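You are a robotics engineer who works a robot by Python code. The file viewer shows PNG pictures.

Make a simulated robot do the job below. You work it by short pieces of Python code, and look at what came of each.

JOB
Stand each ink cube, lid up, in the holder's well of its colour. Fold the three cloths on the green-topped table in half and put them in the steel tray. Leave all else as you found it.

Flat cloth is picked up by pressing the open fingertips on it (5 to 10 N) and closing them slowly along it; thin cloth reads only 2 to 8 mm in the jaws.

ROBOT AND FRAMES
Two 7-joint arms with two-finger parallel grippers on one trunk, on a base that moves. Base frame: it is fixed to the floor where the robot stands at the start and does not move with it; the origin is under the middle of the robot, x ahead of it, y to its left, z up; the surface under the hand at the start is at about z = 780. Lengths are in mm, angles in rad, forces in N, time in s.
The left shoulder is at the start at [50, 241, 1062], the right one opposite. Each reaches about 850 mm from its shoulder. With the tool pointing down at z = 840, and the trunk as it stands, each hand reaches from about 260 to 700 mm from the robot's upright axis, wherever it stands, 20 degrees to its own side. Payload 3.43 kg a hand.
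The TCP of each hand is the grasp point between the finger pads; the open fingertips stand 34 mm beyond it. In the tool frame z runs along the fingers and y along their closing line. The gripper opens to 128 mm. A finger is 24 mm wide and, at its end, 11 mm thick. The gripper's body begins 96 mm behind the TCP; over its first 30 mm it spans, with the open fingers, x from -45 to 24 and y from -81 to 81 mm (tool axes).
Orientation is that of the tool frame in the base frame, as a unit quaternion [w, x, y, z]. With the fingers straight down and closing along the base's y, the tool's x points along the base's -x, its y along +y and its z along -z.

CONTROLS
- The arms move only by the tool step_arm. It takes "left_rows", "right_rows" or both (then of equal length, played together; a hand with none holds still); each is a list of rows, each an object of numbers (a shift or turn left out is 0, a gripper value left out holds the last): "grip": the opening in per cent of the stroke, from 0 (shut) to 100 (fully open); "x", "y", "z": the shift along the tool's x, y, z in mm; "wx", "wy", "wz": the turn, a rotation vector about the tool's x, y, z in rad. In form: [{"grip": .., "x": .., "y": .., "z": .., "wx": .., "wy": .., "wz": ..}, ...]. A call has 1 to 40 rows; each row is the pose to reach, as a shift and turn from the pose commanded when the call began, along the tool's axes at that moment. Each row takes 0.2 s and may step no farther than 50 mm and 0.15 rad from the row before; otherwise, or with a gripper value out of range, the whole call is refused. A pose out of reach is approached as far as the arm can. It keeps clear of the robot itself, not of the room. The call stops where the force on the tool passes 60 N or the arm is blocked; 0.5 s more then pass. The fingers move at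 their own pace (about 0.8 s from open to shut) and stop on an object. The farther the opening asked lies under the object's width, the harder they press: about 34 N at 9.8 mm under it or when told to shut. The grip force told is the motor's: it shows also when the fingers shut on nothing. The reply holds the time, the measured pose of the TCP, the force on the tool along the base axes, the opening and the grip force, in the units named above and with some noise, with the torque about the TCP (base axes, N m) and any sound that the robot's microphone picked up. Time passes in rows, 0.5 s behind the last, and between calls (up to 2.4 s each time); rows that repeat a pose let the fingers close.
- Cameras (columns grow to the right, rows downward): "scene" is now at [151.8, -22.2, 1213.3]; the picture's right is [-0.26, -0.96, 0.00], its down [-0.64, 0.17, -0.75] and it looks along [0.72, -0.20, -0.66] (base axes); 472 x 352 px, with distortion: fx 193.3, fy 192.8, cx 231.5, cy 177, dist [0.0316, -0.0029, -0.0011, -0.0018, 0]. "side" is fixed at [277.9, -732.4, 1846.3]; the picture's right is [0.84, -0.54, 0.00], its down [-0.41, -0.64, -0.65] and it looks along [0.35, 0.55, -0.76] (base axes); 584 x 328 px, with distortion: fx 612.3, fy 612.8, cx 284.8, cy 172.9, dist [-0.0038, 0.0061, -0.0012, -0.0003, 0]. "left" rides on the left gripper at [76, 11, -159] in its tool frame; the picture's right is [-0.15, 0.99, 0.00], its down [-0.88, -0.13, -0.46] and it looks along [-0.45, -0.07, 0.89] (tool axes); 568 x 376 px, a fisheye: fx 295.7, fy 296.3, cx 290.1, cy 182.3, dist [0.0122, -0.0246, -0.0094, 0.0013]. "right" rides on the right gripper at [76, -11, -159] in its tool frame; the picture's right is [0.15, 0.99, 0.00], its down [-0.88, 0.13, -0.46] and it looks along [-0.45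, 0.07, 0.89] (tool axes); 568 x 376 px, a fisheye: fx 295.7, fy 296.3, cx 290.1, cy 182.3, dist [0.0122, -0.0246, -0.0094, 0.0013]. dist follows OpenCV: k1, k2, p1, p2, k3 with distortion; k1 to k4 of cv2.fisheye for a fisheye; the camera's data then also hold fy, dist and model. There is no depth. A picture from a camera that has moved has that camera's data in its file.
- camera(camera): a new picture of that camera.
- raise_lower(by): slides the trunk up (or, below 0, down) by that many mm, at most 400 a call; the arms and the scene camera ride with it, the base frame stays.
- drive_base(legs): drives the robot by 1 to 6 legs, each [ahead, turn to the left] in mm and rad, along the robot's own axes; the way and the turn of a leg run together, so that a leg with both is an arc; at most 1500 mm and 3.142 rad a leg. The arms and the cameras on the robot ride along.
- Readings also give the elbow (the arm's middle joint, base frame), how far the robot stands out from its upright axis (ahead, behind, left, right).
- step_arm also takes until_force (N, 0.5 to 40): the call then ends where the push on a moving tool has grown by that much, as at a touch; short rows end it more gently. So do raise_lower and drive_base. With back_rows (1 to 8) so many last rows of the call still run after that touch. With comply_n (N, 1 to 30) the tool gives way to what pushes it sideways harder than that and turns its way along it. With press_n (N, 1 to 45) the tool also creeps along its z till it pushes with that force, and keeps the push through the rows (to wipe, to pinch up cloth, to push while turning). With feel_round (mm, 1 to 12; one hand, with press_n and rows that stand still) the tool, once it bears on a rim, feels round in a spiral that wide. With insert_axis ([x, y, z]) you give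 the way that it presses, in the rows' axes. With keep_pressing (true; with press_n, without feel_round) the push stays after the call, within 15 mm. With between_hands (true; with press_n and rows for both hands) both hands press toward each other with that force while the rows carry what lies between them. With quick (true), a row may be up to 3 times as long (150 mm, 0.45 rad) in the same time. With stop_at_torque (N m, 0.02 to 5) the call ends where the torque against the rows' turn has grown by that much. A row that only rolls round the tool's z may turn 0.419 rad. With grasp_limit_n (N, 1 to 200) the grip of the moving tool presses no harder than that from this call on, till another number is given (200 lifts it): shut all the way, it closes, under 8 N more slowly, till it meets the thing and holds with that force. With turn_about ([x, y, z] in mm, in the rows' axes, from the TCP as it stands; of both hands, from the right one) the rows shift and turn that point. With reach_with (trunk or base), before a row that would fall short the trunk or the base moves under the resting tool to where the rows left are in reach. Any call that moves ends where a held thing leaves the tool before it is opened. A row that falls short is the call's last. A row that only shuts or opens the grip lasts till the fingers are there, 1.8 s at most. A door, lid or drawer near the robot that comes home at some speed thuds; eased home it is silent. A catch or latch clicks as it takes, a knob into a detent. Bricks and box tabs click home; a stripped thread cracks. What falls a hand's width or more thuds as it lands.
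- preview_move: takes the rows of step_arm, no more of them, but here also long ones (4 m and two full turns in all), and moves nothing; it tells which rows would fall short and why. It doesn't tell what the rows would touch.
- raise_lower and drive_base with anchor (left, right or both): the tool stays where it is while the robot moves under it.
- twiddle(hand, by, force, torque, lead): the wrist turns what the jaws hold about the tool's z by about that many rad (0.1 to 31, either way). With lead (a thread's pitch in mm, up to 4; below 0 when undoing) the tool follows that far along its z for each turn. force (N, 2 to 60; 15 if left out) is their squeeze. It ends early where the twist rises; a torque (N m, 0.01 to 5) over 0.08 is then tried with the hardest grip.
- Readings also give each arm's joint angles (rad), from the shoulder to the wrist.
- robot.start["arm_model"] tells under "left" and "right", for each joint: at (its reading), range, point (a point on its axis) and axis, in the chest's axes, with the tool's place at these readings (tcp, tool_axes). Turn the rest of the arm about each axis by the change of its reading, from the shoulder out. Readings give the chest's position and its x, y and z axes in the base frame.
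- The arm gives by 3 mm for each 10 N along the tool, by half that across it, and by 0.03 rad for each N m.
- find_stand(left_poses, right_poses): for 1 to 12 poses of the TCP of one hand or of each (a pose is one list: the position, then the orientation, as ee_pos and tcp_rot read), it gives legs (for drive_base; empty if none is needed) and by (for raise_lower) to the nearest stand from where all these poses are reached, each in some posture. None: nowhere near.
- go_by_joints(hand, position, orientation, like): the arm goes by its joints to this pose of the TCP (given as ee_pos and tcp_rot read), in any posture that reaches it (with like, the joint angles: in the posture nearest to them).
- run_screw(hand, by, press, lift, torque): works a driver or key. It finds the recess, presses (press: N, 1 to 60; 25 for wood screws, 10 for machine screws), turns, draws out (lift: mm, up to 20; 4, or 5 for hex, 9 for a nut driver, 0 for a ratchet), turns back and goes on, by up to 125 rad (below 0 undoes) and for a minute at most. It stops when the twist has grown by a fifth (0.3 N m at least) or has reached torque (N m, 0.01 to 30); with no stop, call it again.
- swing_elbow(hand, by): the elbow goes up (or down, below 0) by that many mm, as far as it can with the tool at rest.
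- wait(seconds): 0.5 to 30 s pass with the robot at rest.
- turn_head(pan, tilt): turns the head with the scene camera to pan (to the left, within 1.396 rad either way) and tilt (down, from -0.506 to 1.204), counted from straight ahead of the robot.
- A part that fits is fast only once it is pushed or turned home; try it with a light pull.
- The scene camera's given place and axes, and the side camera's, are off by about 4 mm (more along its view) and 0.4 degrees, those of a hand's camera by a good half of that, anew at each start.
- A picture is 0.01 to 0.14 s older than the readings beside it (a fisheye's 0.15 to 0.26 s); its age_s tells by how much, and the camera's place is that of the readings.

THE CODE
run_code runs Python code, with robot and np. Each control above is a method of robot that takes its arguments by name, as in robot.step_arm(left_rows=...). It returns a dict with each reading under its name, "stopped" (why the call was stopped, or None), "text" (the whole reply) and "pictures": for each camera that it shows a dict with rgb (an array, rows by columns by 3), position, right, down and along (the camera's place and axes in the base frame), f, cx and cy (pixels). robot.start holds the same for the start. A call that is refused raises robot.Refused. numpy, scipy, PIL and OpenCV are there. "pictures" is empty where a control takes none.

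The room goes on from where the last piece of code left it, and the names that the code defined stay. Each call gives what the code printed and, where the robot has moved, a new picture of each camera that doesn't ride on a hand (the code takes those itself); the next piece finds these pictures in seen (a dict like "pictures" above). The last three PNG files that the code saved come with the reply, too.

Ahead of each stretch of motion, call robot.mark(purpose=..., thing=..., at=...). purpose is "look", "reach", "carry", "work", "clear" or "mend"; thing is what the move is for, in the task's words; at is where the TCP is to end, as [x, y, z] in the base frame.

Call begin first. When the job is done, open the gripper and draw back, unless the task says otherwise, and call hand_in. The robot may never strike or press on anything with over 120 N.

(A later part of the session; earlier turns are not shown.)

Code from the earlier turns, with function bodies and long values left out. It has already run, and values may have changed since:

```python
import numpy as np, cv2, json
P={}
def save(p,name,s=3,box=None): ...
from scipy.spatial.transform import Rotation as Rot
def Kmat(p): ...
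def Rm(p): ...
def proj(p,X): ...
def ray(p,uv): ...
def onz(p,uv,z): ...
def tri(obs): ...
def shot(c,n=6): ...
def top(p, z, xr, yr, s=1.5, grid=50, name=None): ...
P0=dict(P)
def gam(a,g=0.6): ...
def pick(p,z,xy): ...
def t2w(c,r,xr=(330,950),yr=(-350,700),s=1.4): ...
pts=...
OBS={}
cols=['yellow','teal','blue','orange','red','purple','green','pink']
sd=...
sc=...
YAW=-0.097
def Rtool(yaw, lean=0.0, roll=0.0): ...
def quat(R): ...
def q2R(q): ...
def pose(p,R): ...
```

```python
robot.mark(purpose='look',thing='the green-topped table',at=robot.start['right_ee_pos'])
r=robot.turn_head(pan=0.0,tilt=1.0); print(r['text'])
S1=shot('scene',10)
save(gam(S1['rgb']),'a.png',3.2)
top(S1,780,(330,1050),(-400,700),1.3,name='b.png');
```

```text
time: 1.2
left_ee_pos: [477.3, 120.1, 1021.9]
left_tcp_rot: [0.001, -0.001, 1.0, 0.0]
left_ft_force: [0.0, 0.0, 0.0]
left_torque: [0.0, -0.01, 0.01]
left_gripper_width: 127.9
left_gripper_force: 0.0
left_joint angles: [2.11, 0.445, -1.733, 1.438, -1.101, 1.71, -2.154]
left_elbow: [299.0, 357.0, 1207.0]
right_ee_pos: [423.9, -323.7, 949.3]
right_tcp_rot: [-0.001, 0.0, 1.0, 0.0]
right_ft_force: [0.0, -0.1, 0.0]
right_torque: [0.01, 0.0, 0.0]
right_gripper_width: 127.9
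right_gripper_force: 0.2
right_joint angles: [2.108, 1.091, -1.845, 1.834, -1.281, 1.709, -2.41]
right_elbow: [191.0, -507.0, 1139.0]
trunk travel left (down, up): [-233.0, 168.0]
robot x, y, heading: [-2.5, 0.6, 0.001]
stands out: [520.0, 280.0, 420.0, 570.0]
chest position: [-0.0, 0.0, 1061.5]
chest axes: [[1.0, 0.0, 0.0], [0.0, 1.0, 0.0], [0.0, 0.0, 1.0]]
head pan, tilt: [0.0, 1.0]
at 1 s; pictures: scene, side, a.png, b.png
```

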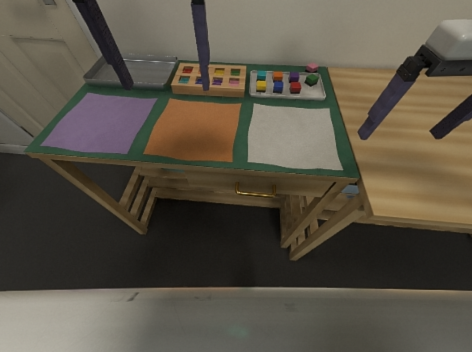

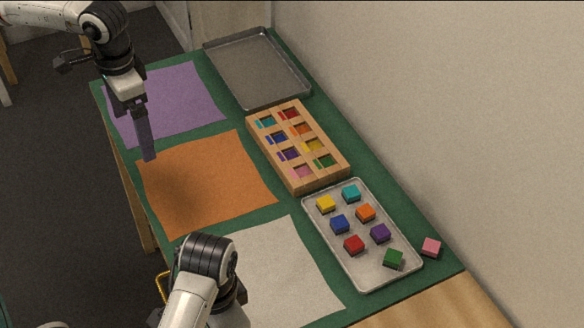

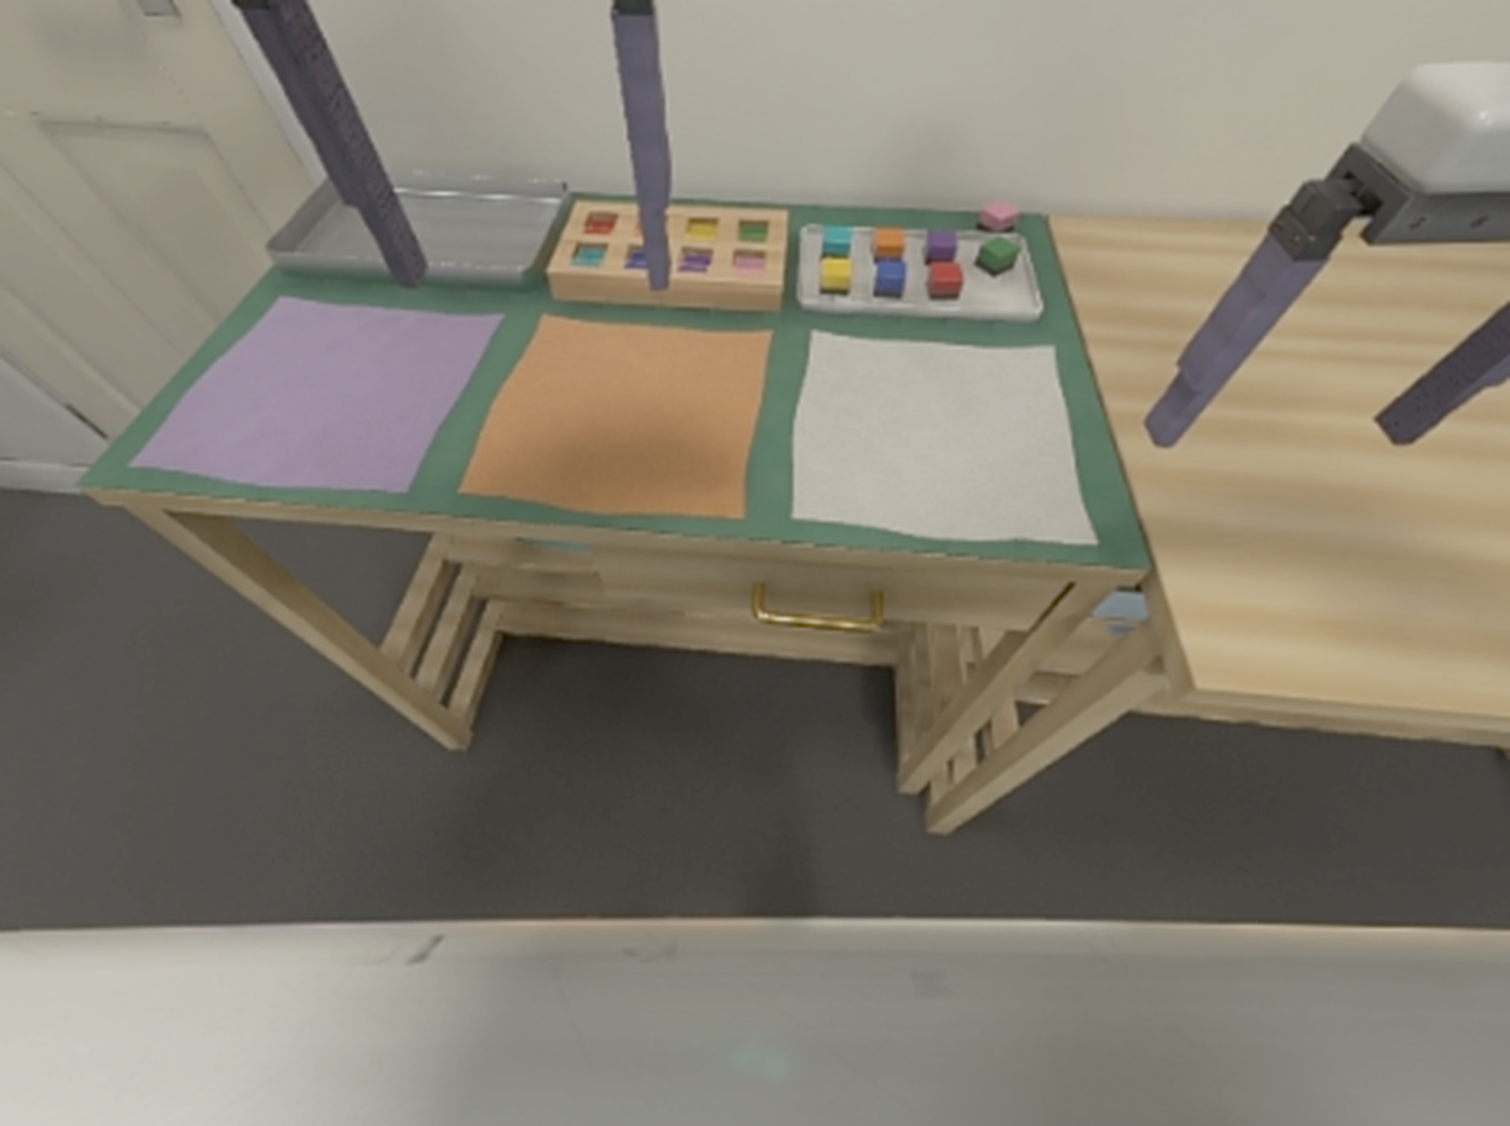

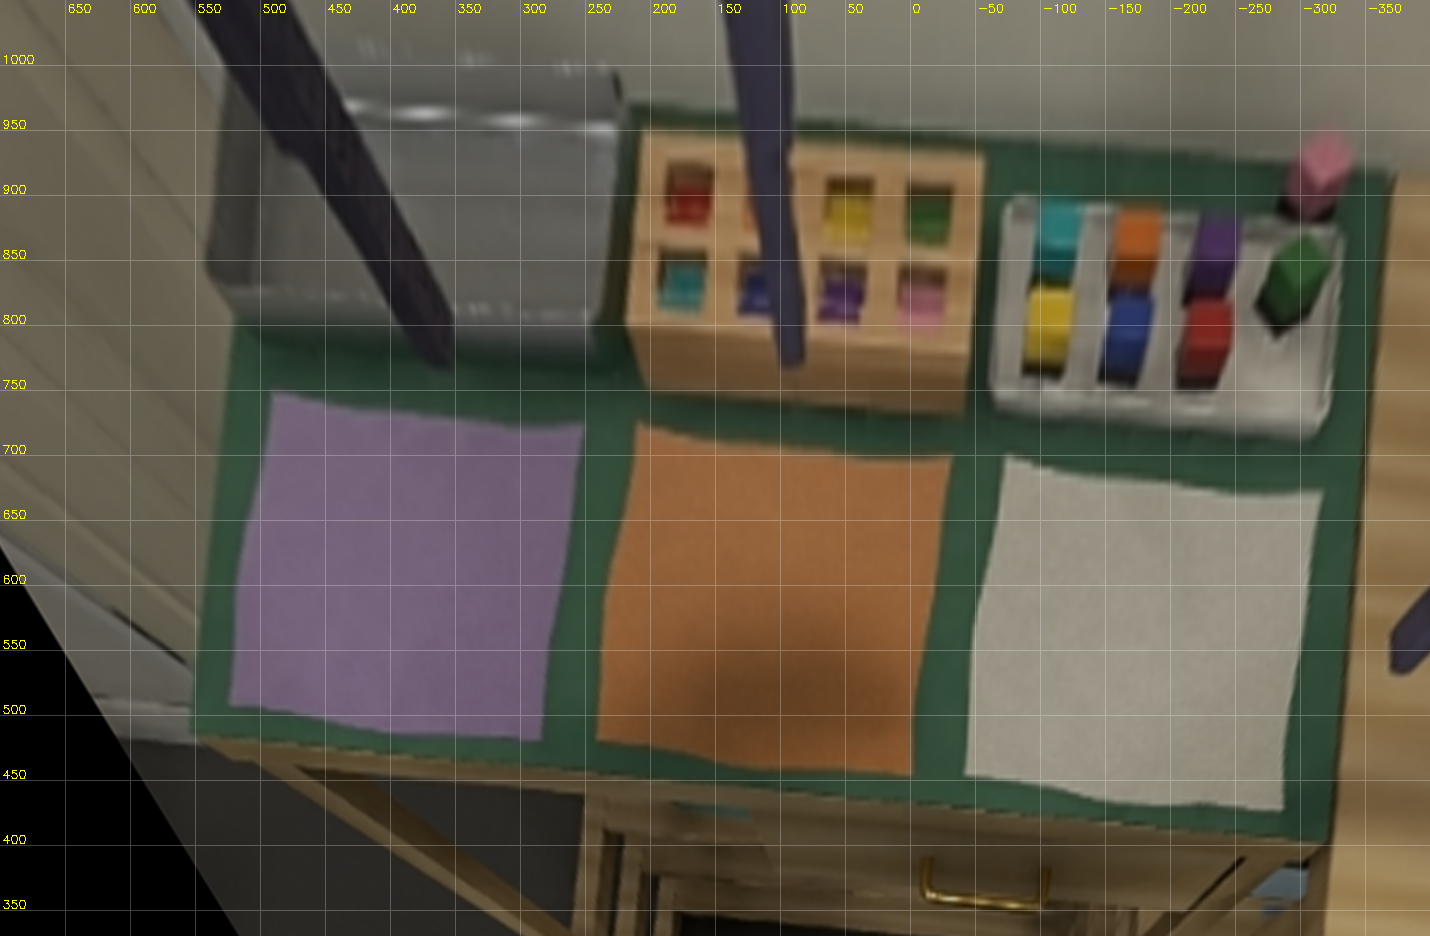

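```python
from scipy.optimize import least_squares
AM=robot.start['arm_model']
def fk(h,q,full=False):
    m=AM[h]; R=np.eye(3); t=np.zeros(3); pts=[]
    for i in range(7):
        a=np.array(m['axis'][i]); a/=np.linalg.norm(a); p=np.array(m['point'][i])
        pts.append(R@p+t)
        th=q[i]-m['at'][i]; K=np.array([[0,-a[2],a[1]],[a[2],0,-a[0]],[-a[1],a[0],0]])
        Ri=np.eye(3)+np.sin(th)*K+(1-np.cos(th))*K@K
        t=R@(p-Ri@p)+t; R=R@Ri
    P_=R@np.array(m['tcp'])+t; RR=R@np.array(m['tool_axes']).T
    return (P_,RR,np.array(pts)) if full else (P_,RR)
def ik(h,p,R,st,q0=None,cz=1061.5):
    Rz=Rot.from_euler('z',st[2]).as_matrix()
    pl=Rz.T@(np.array(p,float)-[st[0],st[1],cz]); Rl=Rz.T@R
    rg=np.array(AM[h]['range']); q0=np.array(AM[h]['at']) if q0 is None else np.array(q0)
    def f(q):
        a,b=fk(h,q); return np.r_[a-pl,200*Rot.from_matrix(b@Rl.T).as_rotvec(),0.3*(q-q0)]
    s=least_squares(f,np.clip(q0,rg[:,0]+.06,rg[:,1]-.06),bounds=(rg[:,0]+.05,rg[:,1]-.05),max_nfev=80)
    return s.x,np.linalg.norm(s.fun[:6])
def rep(h,name,p,R,st):
    q,e=ik(h,p,R,st); print(' ',h,name,'err %.1f'%e,q.round(2),'elb',fk(h,q,True)[2][3].round())
for st in [(260,160,YAW),(285,170,YAW),(260,130,0.1)]:
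    print(st)
    L=0.35
    rep('right','pink',(893,-302,822),Rtool(0.49,0.45),st)
    rep('right','green',(812,-283,825),Rtool(0.55,L),st)
    rep('right','teal',(835,-100,825),Rtool(YAW,L),st)
    rep('right','redwell',(868,175,850),Rtool(YAW,L),st)
    rep('right','redwell up',(868,175,890),Rtool(YAW,L),st)
    rep('right','trayR',(900,275,920),Rot.from_euler('z',YAW).as_matrix()@Rot.from_euler('y',-0.5).as_matrix()@Rtool(np.pi/2),st)
    rep('left','trayL',(920,465,920),Rot.from_euler('z',YAW).as_matrix()@Rot.from_euler('y',-0.5).as_matrix()@Rtool(-np.pi/2),st)
    for nm,a,b in [('purple',(638,492),(620,305)),('orange',(608,205),(590,18)),('white',(581,-80),(563,-268))]:
        rep('left',nm,a+(812,),Rtool(YAW-np.pi/2),st); rep('right',nm,b+(812,),Rtool(YAW+np.pi/2),st)
print('wall/floor',onz(S1,np.array([[0,490],[80,494]])/3.2,0).round(), onz(P['side'],np.array([[490,135],[405,15]])/2.6,0).round())
r=robot.find_stand(left_poses=[pose((1150,200,1000),Rtool(0))],right_poses=[pose((1150,0,1000),Rtool(0))]); print(r['text'])
```

```text
(260, 160, -0.097)
  right pink err 72.6 [ 1.92  0.85 -2.3   1.38 -1.57  0.64 -2.95] elb [ 257. -465.   60.]
  right green err 62.7 [ 2.1   0.95 -2.43  1.64 -1.57  0.76 -2.95] elb [ 221. -486.   84.]
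  right teal err 0.0 [ 1.76  0.64 -1.89  1.53 -1.7   1.15 -2.21] elb [ 307. -411.   42.]
  right redwell err 0.0 [ 1.74 -0.17 -1.87  0.89 -1.54  1.25 -2.06] elb [ 348. -168.   46.]
  right redwell up err 0.0 [ 1.81 -0.18 -1.85  0.87 -1.48  1.31 -2.09] elb [ 344. -168.   67.]
  right trayR err 75.1 [ 2.04 -0.35 -2.18  1.13 -1.64  0.89 -2.95] elb [ 310. -119.  119.]
  left trayL err 107.4 [ 2.21  0.85 -2.52  1.87 -2.39  0.79 -2.95] elb [231. 466. 115.]
  left purple err 113.8 [ 2.2   0.94 -2.52  2.46 -1.93  1.34 -2.95] elb [215. 485.  99.]
  right purple err 19.4 [ 1.61 -0.31 -1.65  1.39 -1.57  1.47 -2.95] elb [ 339. -128.   11.]
  left orange err 20.9 [ 1.79  0.46 -1.83  2.18 -1.57  1.35 -2.95] elb [331. 362.  56.]
  right orange err 26.9 [ 1.9   0.53 -1.97  2.25 -1.57  1.26 -2.95] elb [ 315. -381.   83.]
  left white err 25.5 [ 1.59 -0.35 -1.63  1.33 -1.6   1.46 -2.95] elb [334. 116.   4.]
  right white err 128.2 [ 2.17  1.   -2.52  2.46 -1.98  1.41 -2.95] elb [ 205. -496.   87.]
(285, 170, -0.097)
  right pink err 70.3 [ 1.99  0.9  -2.39  1.46 -1.57  0.62 -2.95] elb [ 241. -476.   69.]
  right green err 61.7 [ 2.19  1.01 -2.52  1.72 -1.59  0.76 -2.95] elb [ 203. -497.   88.]
  right teal err 0.0 [ 1.77  0.72 -1.89  1.65 -1.73  1.16 -2.16] elb [ 292. -432.   42.]
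  right redwell err 0.0 [ 1.77 -0.08 -1.86  1.1  -1.58  1.26 -1.94] elb [ 353. -197.   55.]
  right redwell up err 0.0 [ 1.84 -0.08 -1.83  1.08 -1.52  1.31 -1.98] elb [ 348. -197.   77.]
  right trayR err 64.4 [ 2.1  -0.35 -2.19  1.19 -1.58  0.91 -2.95] elb [ 303. -119.  133.]
  left trayL err 102.6 [ 2.26  0.84 -2.52  1.96 -2.33  0.87 -2.95] elb [227. 465. 123.]
  left purple err 106.2 [ 2.2   0.9  -2.52  2.46 -1.85  1.32 -2.95] elb [223. 476. 106.]
  right purple err 7.2 [ 1.59 -0.29 -1.63  1.45 -1.57  1.51 -2.95] elb [ 342. -135.    3.]
  left orange err 8.5 [ 1.69  0.45 -1.74  2.19 -1.57  1.43 -2.95] elb [336. 359.  32.]
  right orange err 20.2 [ 1.89  0.58 -1.95  2.33 -1.57  1.28 -2.95] elb [ 308. -396.   78.]
  left white err 25.4 [ 1.54 -0.35 -1.6   1.37 -1.63  1.47 -2.95] elb [334. 116.  -8.]
  right white err 132.9 [ 2.15  1.01 -2.52  2.46 -1.95  1.45 -2.95] elb [ 205. -498.   82.]
(260, 130, 0.1)
  right pink err 56.8 [ 2.15  1.12 -2.52  1.54 -1.57  0.68 -2.95] elb [ 181. -515.   67.]
  right green err 49.2 [ 2.29  1.28 -2.52  1.78 -1.64  0.94 -2.95] elb [ 137. -534.   55.]
  right teal err 0.0 [ 1.8   0.9  -1.93  1.75 -1.78  1.2  -2.04] elb [ 254. -472.   41.]
  right redwell err 0.0 [ 1.77  0.06 -1.88  1.13 -1.6   1.28 -1.86] elb [ 356. -241.   56.]
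  right redwell up err 0.0 [ 1.84  0.06 -1.86  1.11 -1.54  1.34 -1.89] elb [ 351. -240.   77.]
  right trayR err 60.7 [ 2.05 -0.23 -2.22  1.15 -1.57  0.98 -2.95] elb [ 320. -155.  126.]
  left trayL err 104.8 [ 2.13  0.64 -2.52  1.68 -2.45  0.49 -2.95] elb [276. 416. 123.]
  left purple err 125.3 [ 2.18  0.75 -2.52  2.39 -2.03  1.18 -2.95] elb [252. 444. 121.]
  right purple err 1.4 [ 1.57 -0.19 -1.61  1.36 -1.57  1.53 -2.95] elb [ 350. -162.   -2.]
  left orange err 43.0 [ 1.97  0.26 -2.01  2.16 -1.57  1.13 -2.95] elb [333. 303. 111.]
  right orange err 3.4 [ 1.72  0.75 -1.78  2.31 -1.57  1.42 -2.95] elb [ 288. -438.   32.]
  left white err 48.4 [ 1.58 -0.35 -1.63  1.49 -1.66  1.37 -2.95] elb [334. 116.   3.]
  right white err 124.1 [ 2.18  1.17 -2.52  2.46 -1.84  1.55 -2.95] elb [ 166. -523.   62.]
wall/floor [[1120. 1757.    0.]
 [1109. 1572.    0.]] [[1147. 1494.    0.]
 [1175. 1926.    0.]]
legs: None
by: None
at 1 s; pictures: scene, side
```

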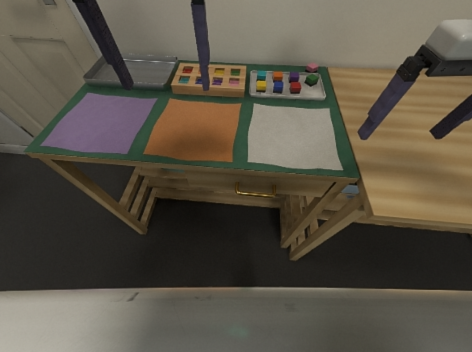

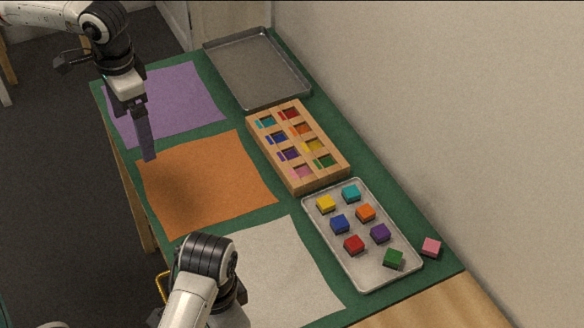

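```python
# camera box extent of right hand from first scene picture (plane y = tool y -11)
def onplane(p,uv,p0,n):
    d=ray(p,uv); t=((np.array(p0)-p['position'])@n)/(d@n); return p['position']+d*t[:,None]
X=onplane(P0['side'],np.array([[137,158],[160,194],[185,178],[158,145],[381,200],[372,165]])/2.6,[477,131,1022],np.array([0,1.,0]))
print((X-[477.3,120.1,1021.9]).round())
def Rcl(h,fwd=0.,out=0.,yaw=YAW):
    s=1 if h=='left' else -1
    return Rot.from_euler('z',yaw).as_matrix()@Rot.from_euler('y',-fwd).as_matrix()@Rtool(s*np.pi/2,-out)
print(Rcl('left',0,0.2).round(2))
for st in [(270,200,0.0),(275,220,YAW),(270,180,0.1)]:
    print(st)
    L=0.3
    rep('right','pink',(893,-302,822),Rtool(-1.08,0.5),st)
    rep('right','green',(812,-283,825),Rtool(-1.0,L),st)
    rep('right','purple',(828,-220,825),Rtool(YAW,L),st)
    rep('right','red',(765,-215,825),Rtool(YAW,L),st)
    rep('right','redwell',(868,175,850),Rtool(YAW,L),st)
    rep('right','trayR',(915,275,940),Rcl('right',0.5,0.17),st)
    rep('left','trayL',(935,465,940),Rcl('left',0.5,0.17),st)
    rep('right','trayR2',(815,285,830),Rcl('right',0.5,0.17),st)
    for nm,a,b in [('purple',(638,492),(620,305)),('orange',(608,205),(590,18)),('white',(581,-80),(563,-268))]:
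        rep('left',nm,a+(812,),Rcl('left',0,0.17),st); rep('right',nm,b+(812,),Rcl('right',0,0.17),st)
```

```text
[[-96.  11. 189.]
 [-91.  11. 158.]
 [-73.  11. 163.]
 [-82.  11. 193.]
 [ 50.  11.  89.]
 [ 49.  11. 120.]]
[[-0.09 -1.   -0.02]
 [-0.98  0.1  -0.2 ]
 [ 0.2   0.   -0.98]]
(270, 200, 0.0)
  right pink err 0.0 [ 1.75  0.79 -2.04  1.07 -1.8   1.24 -1.69] elb [ 280. -448.   32.]
  right green err 0.0 [ 1.84  1.04 -2.01  1.41 -1.7   1.33 -1.75] elb [ 218. -500.   38.]
  right purple err 0.0 [ 1.82  1.09 -1.96  1.51 -1.6   1.15 -2.61] elb [ 206. -507.   33.]
  right red err 0.0 [ 1.89  1.28 -1.99  1.8  -1.68  1.2  -2.5 ] elb [ 154. -533.   26.]
  right redwell err 0.0 [ 1.77  0.12 -1.86  1.19 -1.56  1.28 -1.97] elb [ 355. -260.   57.]
  right trayR err 0.0 [ 1.87 -0.1  -1.83  0.91 -1.53  1.15 -0.47] elb [ 344. -190.   85.]
  left trayL err 0.0 [ 1.9   0.73 -1.87  1.24 -1.33  1.06 -1.24] elb [282. 434.  74.]
  right trayR2 err 0.0 [ 1.54  0.05 -1.62  1.45 -2.09  1.32 -0.04] elb [ 360. -236.  -11.]
  left purple err 0.0 [ 1.9   1.28 -2.01  2.11 -1.42  1.31 -0.88] elb [153. 533.  27.]
  right purple err 0.0 [ 1.81  0.   -1.84  1.73 -1.41  1.11  0.2 ] elb [ 353. -223.   67.]
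  left orange err 0.0 [ 1.85  0.36 -1.9   2.05 -1.43  1.08 -0.04] elb [338. 331.  74.]
  right orange err 0.0 [ 1.83  1.05 -1.93  2.37 -1.54  1.22 -0.19] elb [ 217. -500.   38.]
  left white err 36.6 [ 1.48 -0.35 -1.57  1.34 -1.68  1.27  0.02] elb [333. 116. -26.]
  right white err 0.0 [ 1.95  1.85 -1.92  2.02 -1.49  1.57 -1.28] elb [  -9. -545.  -31.]
(275, 220, -0.097)
  right pink err 0.0 [ 1.71  0.62 -2.04  0.89 -1.73  1.2  -1.8 ] elb [ 311. -407.   27.]
  right green err 0.0 [ 1.81  0.9  -2.    1.28 -1.65  1.3  -1.84] elb [ 254. -472.   40.]
  right purple err 0.0 [ 1.78  0.95 -1.93  1.39 -1.55  1.14 -2.7 ] elb [ 243. -483.   33.]
  right red err 0.0 [ 1.85  1.14 -1.96  1.69 -1.63  1.16 -2.58] elb [ 192. -515.   32.]
  right redwell err 0.0 [ 1.77  0.03 -1.85  1.12 -1.54  1.27 -2.05] elb [ 356. -233.   55.]
  right trayR err 0.0 [ 1.87 -0.19 -1.83  0.84 -1.48  1.13 -0.55] elb [ 339. -163.   83.]
  left trayL err 0.0 [ 1.94  0.89 -1.87  1.41 -1.42  1.08 -1.11] elb [247. 471.  70.]
  right trayR2 err 0.0 [ 1.54 -0.01 -1.62  1.42 -2.07  1.29 -0.1 ] elb [ 360. -217.  -10.]
  left purple err 0.0 [ 1.9   1.43 -1.98  2.23 -1.47  1.35 -0.79] elb [112. 545.  13.]
  right purple err 0.0 [ 1.82 -0.04 -1.85  1.72 -1.38  1.09  0.13] elb [ 351. -209.   71.]
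  left orange err 0.0 [ 1.81  0.41 -1.87  2.1  -1.49  1.12  0.08] elb [335. 347.  64.]
  right orange err 0.0 [ 1.84  0.98 -1.93  2.3  -1.5   1.21 -0.29] elb [ 234. -488.   42.]
  left white err 28.9 [ 1.49 -0.35 -1.57  1.28 -1.67  1.3   0.07] elb [333. 116. -23.]
  right white err 0.0 [ 1.95  1.68 -1.98  1.92 -1.45  1.52 -1.33] elb [  38. -551.  -13.]
(270, 180, 0.1)
  right pink err 0.0 [ 1.79  0.96 -2.04  1.25 -1.87  1.29 -1.6 ] elb [ 239. -485.   33.]
  right green err 0.0 [ 1.89  1.21 -2.02  1.56 -1.76  1.38 -1.68] elb [ 173. -525.   31.]
  right purple err 0.0 [ 1.88  1.25 -1.99  1.65 -1.66  1.19 -2.53] elb [ 162. -529.   27.]
  right red err 0.0 [ 1.93  1.44 -2.    1.91 -1.74  1.25 -2.44] elb [ 109. -546.   13.]
  right redwell err 0.0 [ 1.79  0.22 -1.87  1.28 -1.58  1.3  -1.88] elb [ 351. -291.   60.]
  right trayR err 0.0 [ 1.87  0.   -1.81  1.01 -1.6   1.19 -0.37] elb [ 348. -223.   87.]
  left trayL err 0.0 [ 1.86  0.57 -1.85  1.06 -1.26  1.06 -1.37] elb [311. 393.  72.]
  right trayR2 err 0.0 [ 1.53  0.12 -1.61  1.5  -2.11  1.36  0.03] elb [ 360. -258.  -13.]
  left purple err 0.0 [ 1.9   1.14 -2.02  2.   -1.37  1.28 -0.98] elb [190. 516.  39.]
  right purple err 0.0 [ 1.79  0.06 -1.83  1.76 -1.45  1.13  0.29] elb [ 355. -240.   62.]
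  left orange err 0.0 [ 1.87  0.3  -1.92  2.   -1.38  1.05 -0.16] elb [340. 314.  83.]
  right orange err 0.0 [ 1.83  1.12 -1.93  2.45 -1.58  1.24 -0.07] elb [ 197. -513.   32.]
  left white err 44.8 [ 1.46 -0.35 -1.57  1.4  -1.69  1.25 -0.02] elb [332. 116. -31.]
  right white err 0.0 [ 1.93  2.03 -1.86  2.12 -1.52  1.63 -1.25] elb [ -60. -528.  -47.]
at 1 s; pictures: none, as the robot has not moved
```

```python
robot.mark(purpose='reach',thing='the ink cubes',at=[699,-114,949])
r=robot.drive_base(legs=[[0,0.85],[189,0],[170,-0.85]]); print(r['text'])
LAST=r
A={c:shot(c,8) for c in ['scene','side','left','right']}
save(A['left'],'a.png',2.5); save(A['right'],'b.png',2.5); save(A['scene'],'c.png',3)
```

```text
time: 7.2
left_ee_pos: [755.3, 328.2, 1021.8]
left_tcp_rot: [0.001, 0.002, 1.0, 0.0]
left_ft_force: [-0.7, -1.2, -0.1]
left_torque: [0.26, -0.3, -0.01]
left_gripper_width: 127.9
left_gripper_force: 0.0
left_joint angles: [2.108, 0.445, -1.731, 1.438, -1.103, 1.712, -2.154]
left_elbow: [578.0, 566.0, 1207.0]
right_ee_pos: [700.4, -115.3, 949.3]
right_tcp_rot: [-0.001, 0.003, 1.0, 0.0]
right_ft_force: [0.9, 2.2, -0.4]
right_torque: [-0.38, 0.17, -0.09]
right_gripper_width: 127.9
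right_gripper_force: 0.0
right_joint angles: [2.105, 1.089, -1.841, 1.833, -1.283, 1.709, -2.41]
right_elbow: [466.0, -298.0, 1139.0]
trunk travel left (down, up): [-233.0, 168.0]
robot x, y, heading: [277.7, 210.1, -0.008]
stands out: [520.0, 280.0, 420.0, 570.0]
chest position: [277.6, 210.2, 1061.5]
chest axes: [[1.0, -0.0045, 0.0002], [0.0045, 1.0, -0.0002], [-0.0002, 0.0002, 1.0]]
head pan, tilt: [0.0, 1.0]
at 7 s; pictures: scene, side, a.png, b.png, c.png
```

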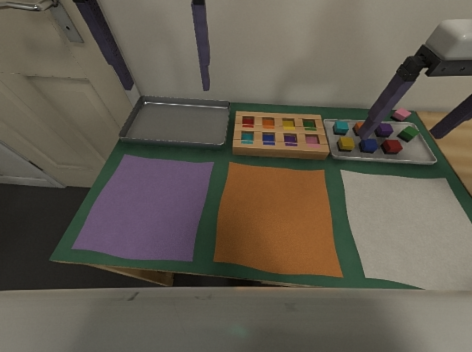

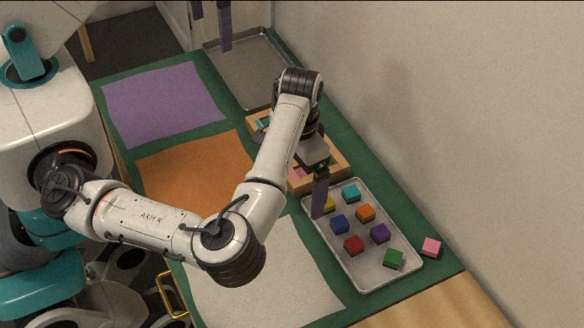

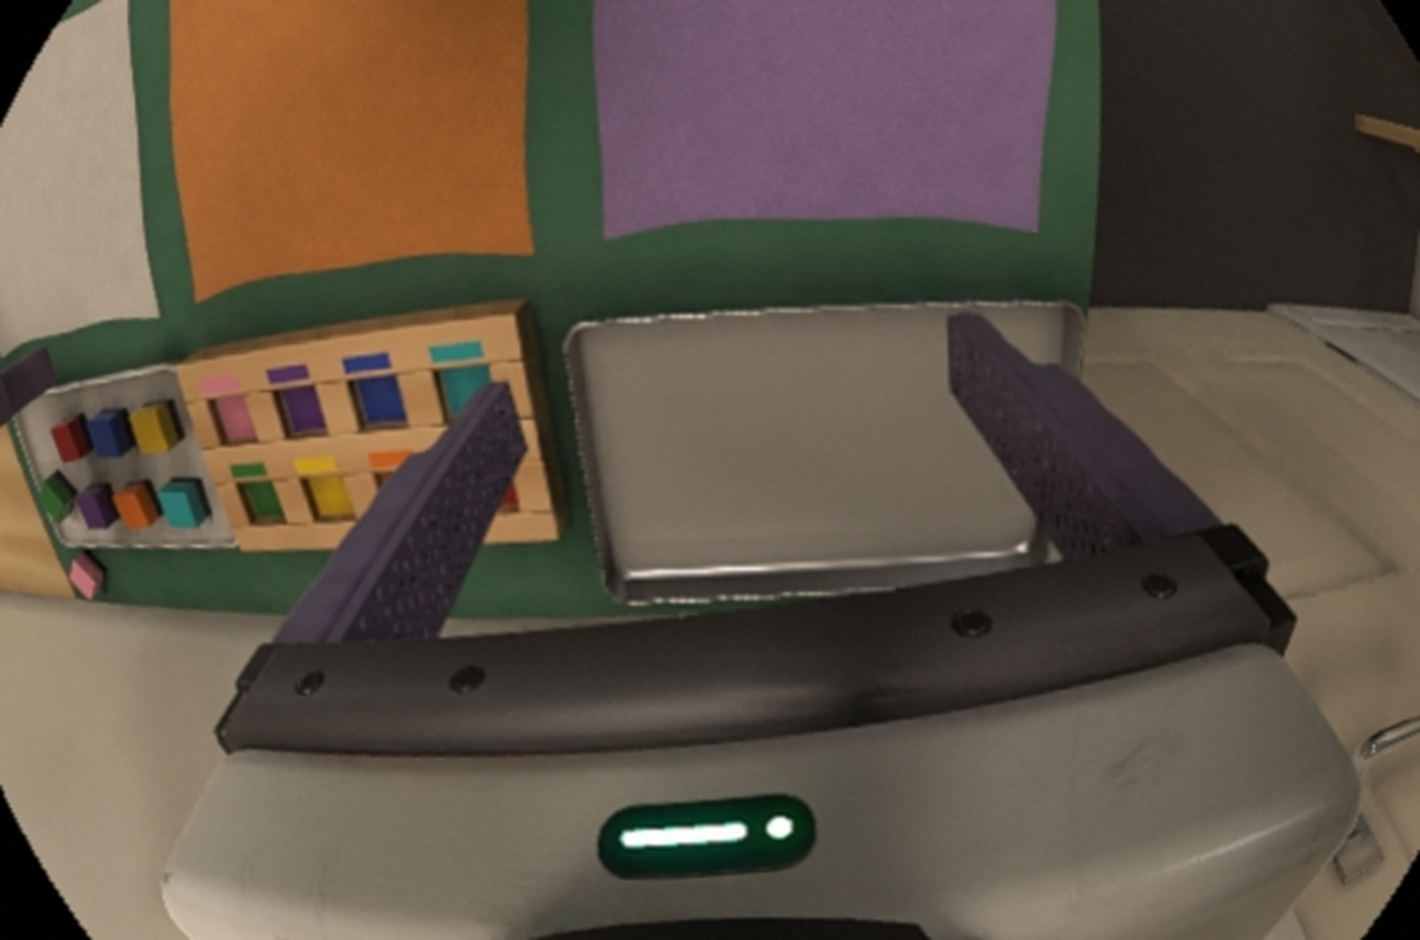

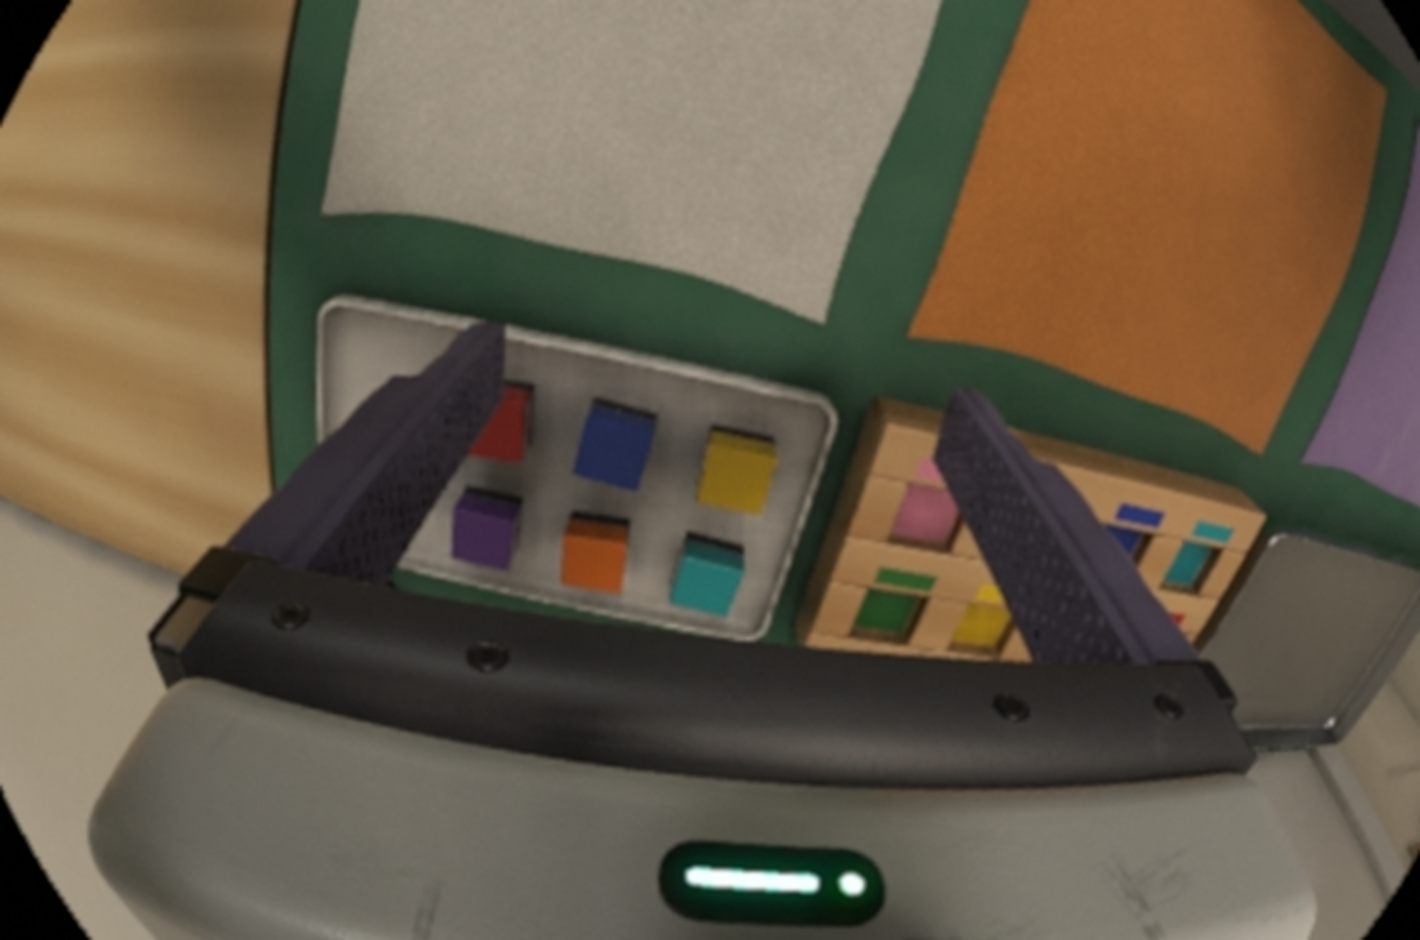

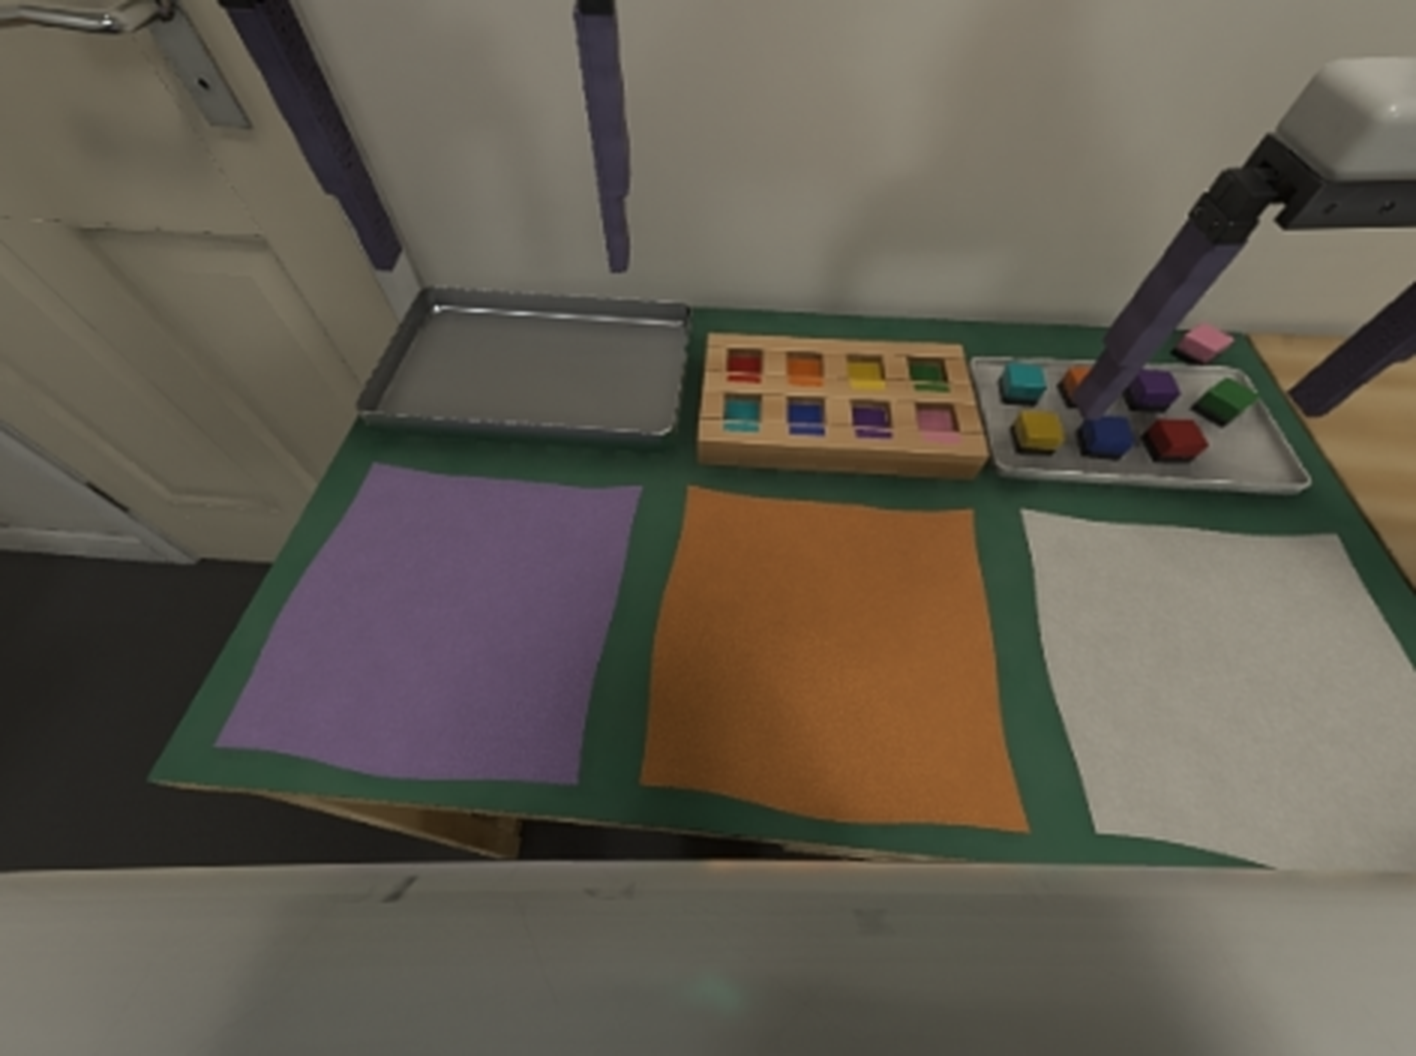

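```python
top(A['right'],805,(700,950),(-340,230),2.6,grid=20,name='a.png')
top(A['left'],812,(700,950),(-340,230),2.6,grid=20,name='b.png')
top(A['scene'],812,(700,950),(-340,230),2.6,grid=20,name='c.png');
```

```text
at 7 s; pictures: a.png, b.png, c.png
```

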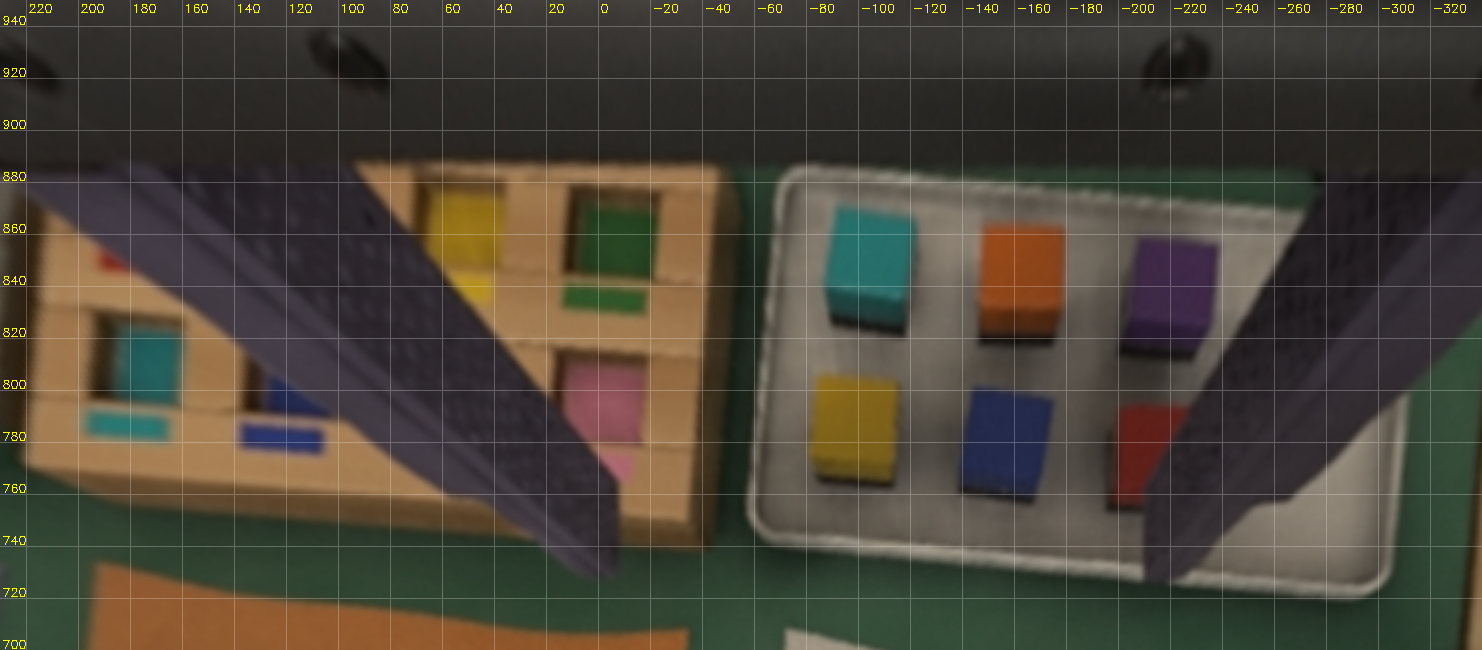

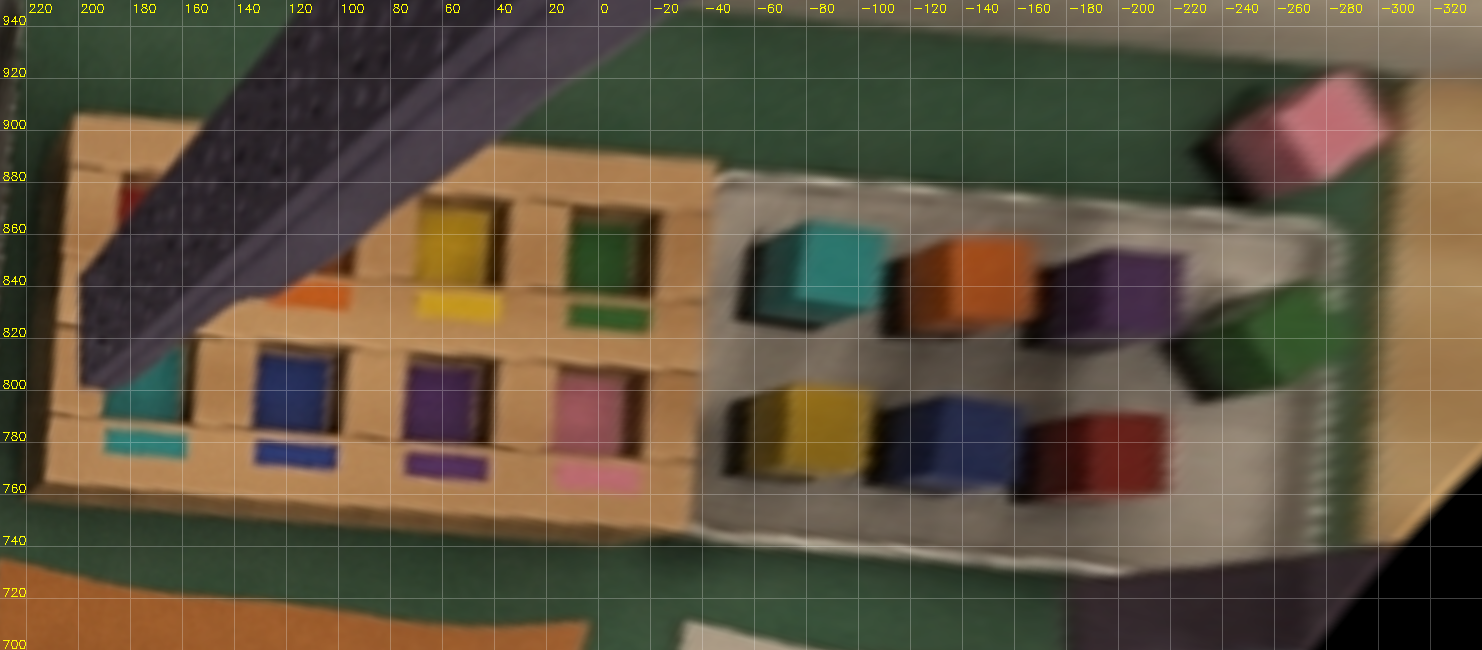

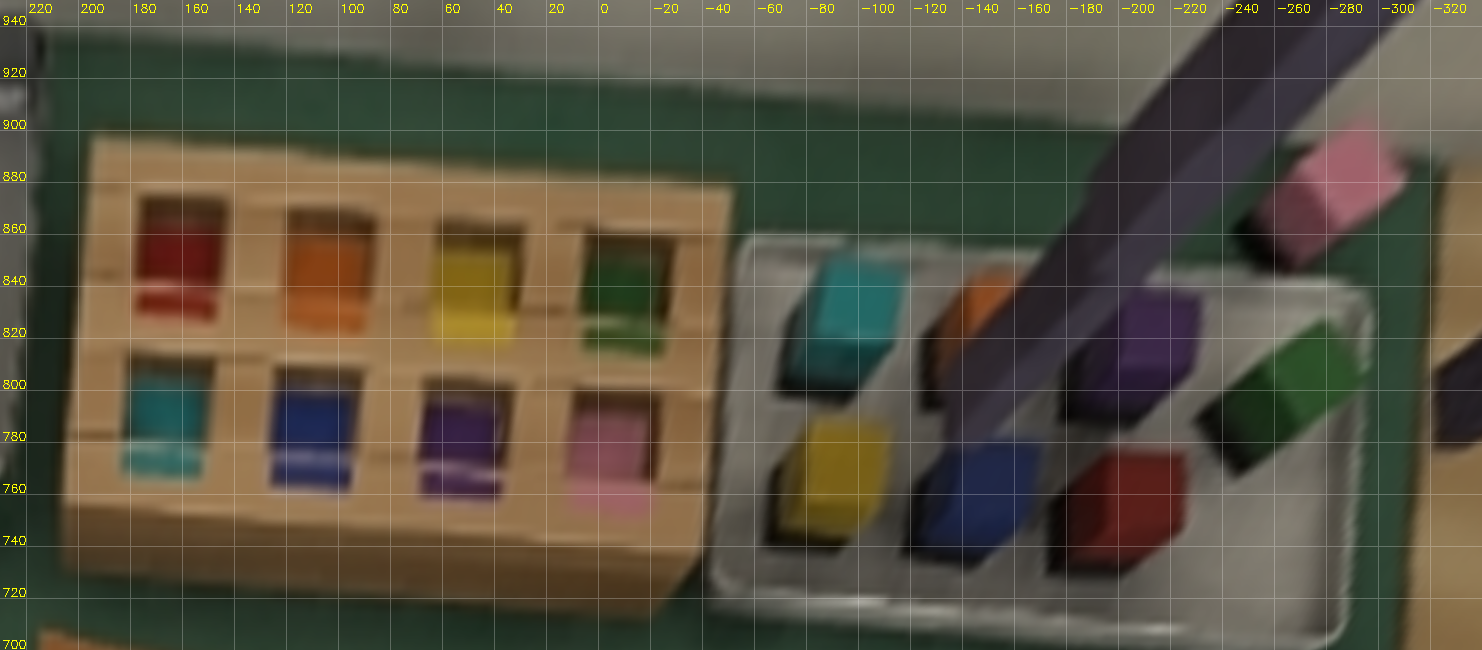

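```python
CAL={c:np.zeros(6) for c in ['scene','side','left','right']}
def cal(p,e):
    q=dict(p); R=Rm(p); R2=Rot.from_rotvec(e[:3]).as_matrix()@R
    q['position']=p['position']+R.T@e[3:]; q['right'],q['down'],q['along']=R2; return q
def rp(p,z,c,r,xr=(700,950),yr=(-340,230),s=2.6): return proj(p,[xr[1]-(r+.5)/s,yr[1]-(c+.5)/s,z])
views={'s0':('scene',P0['scene'],0),'sd':('side',P0['side'],0),'l0':('left',P0['left'],0),'r0':('right',P0['right'],0),'s1':('scene',S1,0),
       'sA':('scene',A['scene'],1),'lA':('left',A['left'],1),'rA':('right',A['right'],1)}
O=[]
for k,d in OBS.items():
    for c,uv in d.items():
        if k=='p_nl' and c=='side': continue
        O.append((k,{'scene':'s0','side':'sd','left':'l0','right':'r0'}[c],uv))
def addq(v,z,name,pp):
    for i,q in enumerate(pp):
        if q is not None: O.append((name+str(i),v,rp(views[v][1],z,*q)))
addq('rA',805,'teal',[(836,206),(917,217),(909,297),(826,286)]); addq('lA',812,'teal',[(808,219),(888,229),(878,311),(797,302)])
addq('rA',805,'orange',[(983,224),(1065,227),(1061,308),(978,304)]); addq('lA',812,'orange',[(955,236),(1036,238),(1032,319),(950,316)])
addq('rA',805,'yellow',[(817,374),(900,380),(893,462),(812,455)]); addq('lA',812,'yellow',[(792,383),(873,388),(867,468),(786,464)])
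addq('rA',805,'Lg',[(564,285),(646,291),(645,314),(562,307)]); addq('lA',812,'Lg',[(570,303),(650,309),(648,332),(568,326)])
addq('rA',805,'Lt',[(87,410),(170,418),(168,441),(85,433)]); addq('lA',812,'Lt',[(106,429),(188,435),(186,458),(104,452)])
addq('rA',805,'H',[None,None,(688,519),(22,466)]); addq('lA',812,'H',[(74,115),(718,161),(691,530),(46,482)]); addq('sA',812,'H',[(93,136),(733,188),(702,553),(64,505)])
for i,a in enumerate([(777,256),(910,432),(764,493),(639,304)]): O.append(('H%d'%i,'sd',np.array(a)/2.6-.5))
for k,v,q in [('o_fl','rA',(1265,455)),('o_fr','rA',(908,337)),('w_fl','rA',(826,324)),('w_fr','rA',(322,213)),('p_fr','rA',(1302,462)),('o_nl','rA',(1386,90)),
              ('o_fl','lA',(534,254)),('o_fr','lA',(197,303)),('w_fl','lA',(160,317)),('p_fr','lA',(605,240)),('p_fl','lA',(1038,233))]: O.append((k,v,np.array(q)/2.5-.5))
for k,q in [('p_fl',(374,463)),('p_fr',(642,486)),('p_nl',(215,745)),('p_nr',(577,784)),('o_fl',(688,486)),('o_fr',(973,509)),('o_nl',(640,783)),('o_nr',(1029,832)),('w_fl',(1021,508)),('w_fr',(1337,534)),('w_nl',(1097,833))]: O.append((k,'sA',np.array(q)/3-.5))
for k,q in [('p_fl',(280,297)),('p_fr',(504,314)),('p_nl',(129,465)),('p_nr',(408,490)),('o_fl',(543,315)),('o_fr',(773,331)),('o_nl',(459,490)),('o_nr',(744,517)),('w_fl',(813,331)),('w_fr',(1055,346)),('w_nl',(792,516)),('w_nr',(1098,543))]: O.append((k,'s1',np.array(q)/3.2-.5))
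names=sorted(set(o[0] for o in O)); X0={}
for n in names: X0[n]=tri([(views[v][1],uv) for k,v,uv in O if k==n])[0]
cams=['scene','side','left','right']
def mv(p,b):
    q=dict(p); Rz=Rot.from_euler('z',b[2]).as_matrix(); q['position']=Rz@p['position']+[b[0],b[1],0]
    for k in ['right','down','along']: q[k]=Rz@p[k]
    return q
def unpack(x):
    C={c:x[6*i:6*i+6]*[.001,.001,.001,1,1,1] for i,c in enumerate(cams)}; b=x[24:27]*[1,1,.001]; X=dict(zip(names,x[27:].reshape(-1,3)))
    return C,b,X
def res(x):
    C,b,X=unpack(x); V={v:(cal(p,C[c]) if (f or c=='side') else mv(cal(p,C[c]),b)) for v,(c,p,f) in views.items()}
    r=[]
    for v in V:
        oo=[o for o in O if o[1]==v]; r.append(((proj(V[v],np.array([X[o[0]] for o in oo]))-np.array([o[2] for o in oo]))/0.5).ravel())
    for c in cams: r.append(C[c]/(np.array([.005,.005,.005,3,3,4]) if c in('scene','side') else np.array([.003,.003,.003,1.7,1.7,2.2])))
    r.append(b/[3,3,.005])
    zc=np.array([X[n][2] for n in names if n[1]=='_']); r.append((zc-zc.mean())/0.7)
    zc=np.array([X[n][2] for n in names if n[0] in 'HL']); r.append((zc-zc.mean())/0.4)
    return np.concatenate(r)
s=least_squares(res,np.r_[np.zeros(27),np.concatenate([X0[n] for n in names])],loss='soft_l1')
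C,b,X=unpack(s.x); print(np.sqrt(np.mean(s.fun**2)))
for c in cams: print(c,(C[c]*[1000,1000,1000,1,1,1]).round(1))
print(b)
for n in names: print(n,X[n].round(1))
CAL=dict(C); XB=X
```

```text
0.5142823830599089
scene [-7.8  4.4  0.7 -2.8 -1.4  0.2]
side [ 3.4 -1.2  7.   0.6  0.3  1.7]
left [ 1.5 -0.3 -3.   0.   0.7 -1.8]
right [-0.2 -0.9  2.4 -0.9 -1.6  0.1]
[-1.00128796e-01  2.56100145e-01  1.67067957e-04]
H0 [908.4 199.7 811.2]
H1 [887.9 -48.6 811.3]
H2 [745.5 -37.8 811.2]
H3 [765.1 211.5 811.3]
Lg0 [833.6   8.9 811.3]
Lg1 [831.3 -22.  811.3]
Lg2 [822.6 -21.5 811.3]
Lg3 [825.1   9.6 811.3]
Lt0 [785.9 188.1 811.2]
Lt1 [783.2 156.6 811.3]
Lt2 [774.4 157.3 811.3]
Lt3 [777.1 188.8 811.2]
o_fl [740.9 220.8 777.6]
o_fr [713.5 -27.8 777.6]
o_nl [490.8 250.2 777.5]
o_nr [462.8   2.5 777.1]
orange0 [ 862.4 -148.9  804.4]
orange1 [ 861.3 -180.4  804.5]
orange2 [ 829.8 -178.8  804.8]
orange3 [ 831.3 -147.   804.6]
p_fl [768.5 509.2 777.3]
p_fr [740.7 262.3 777.2]
p_nl [518.9 539.  777.5]
p_nr [490.8 292.5 777.7]
teal0 [869.9 -92.2 803.5]
teal1 [ 865.7 -123.5  803.6]
teal2 [ 834.4 -120.4  803.6]
teal3 [838.3 -88.5 803.8]
w_fl [713.7 -68.5 777.8]
w_fr [ 685.9 -317.4  777.5]
w_nl [462.9 -38.8 777.1]
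w_nr [ 435.2 -287.6  777.2]
yellow0 [804.9 -85.1 803.9]
yellow1 [ 802.7 -117.1  803.8]
yellow2 [ 771.1 -114.5  803.9]
yellow3 [773.5 -83.2 803.7]
at 7 s; pictures: none, as the robot has not moved
```

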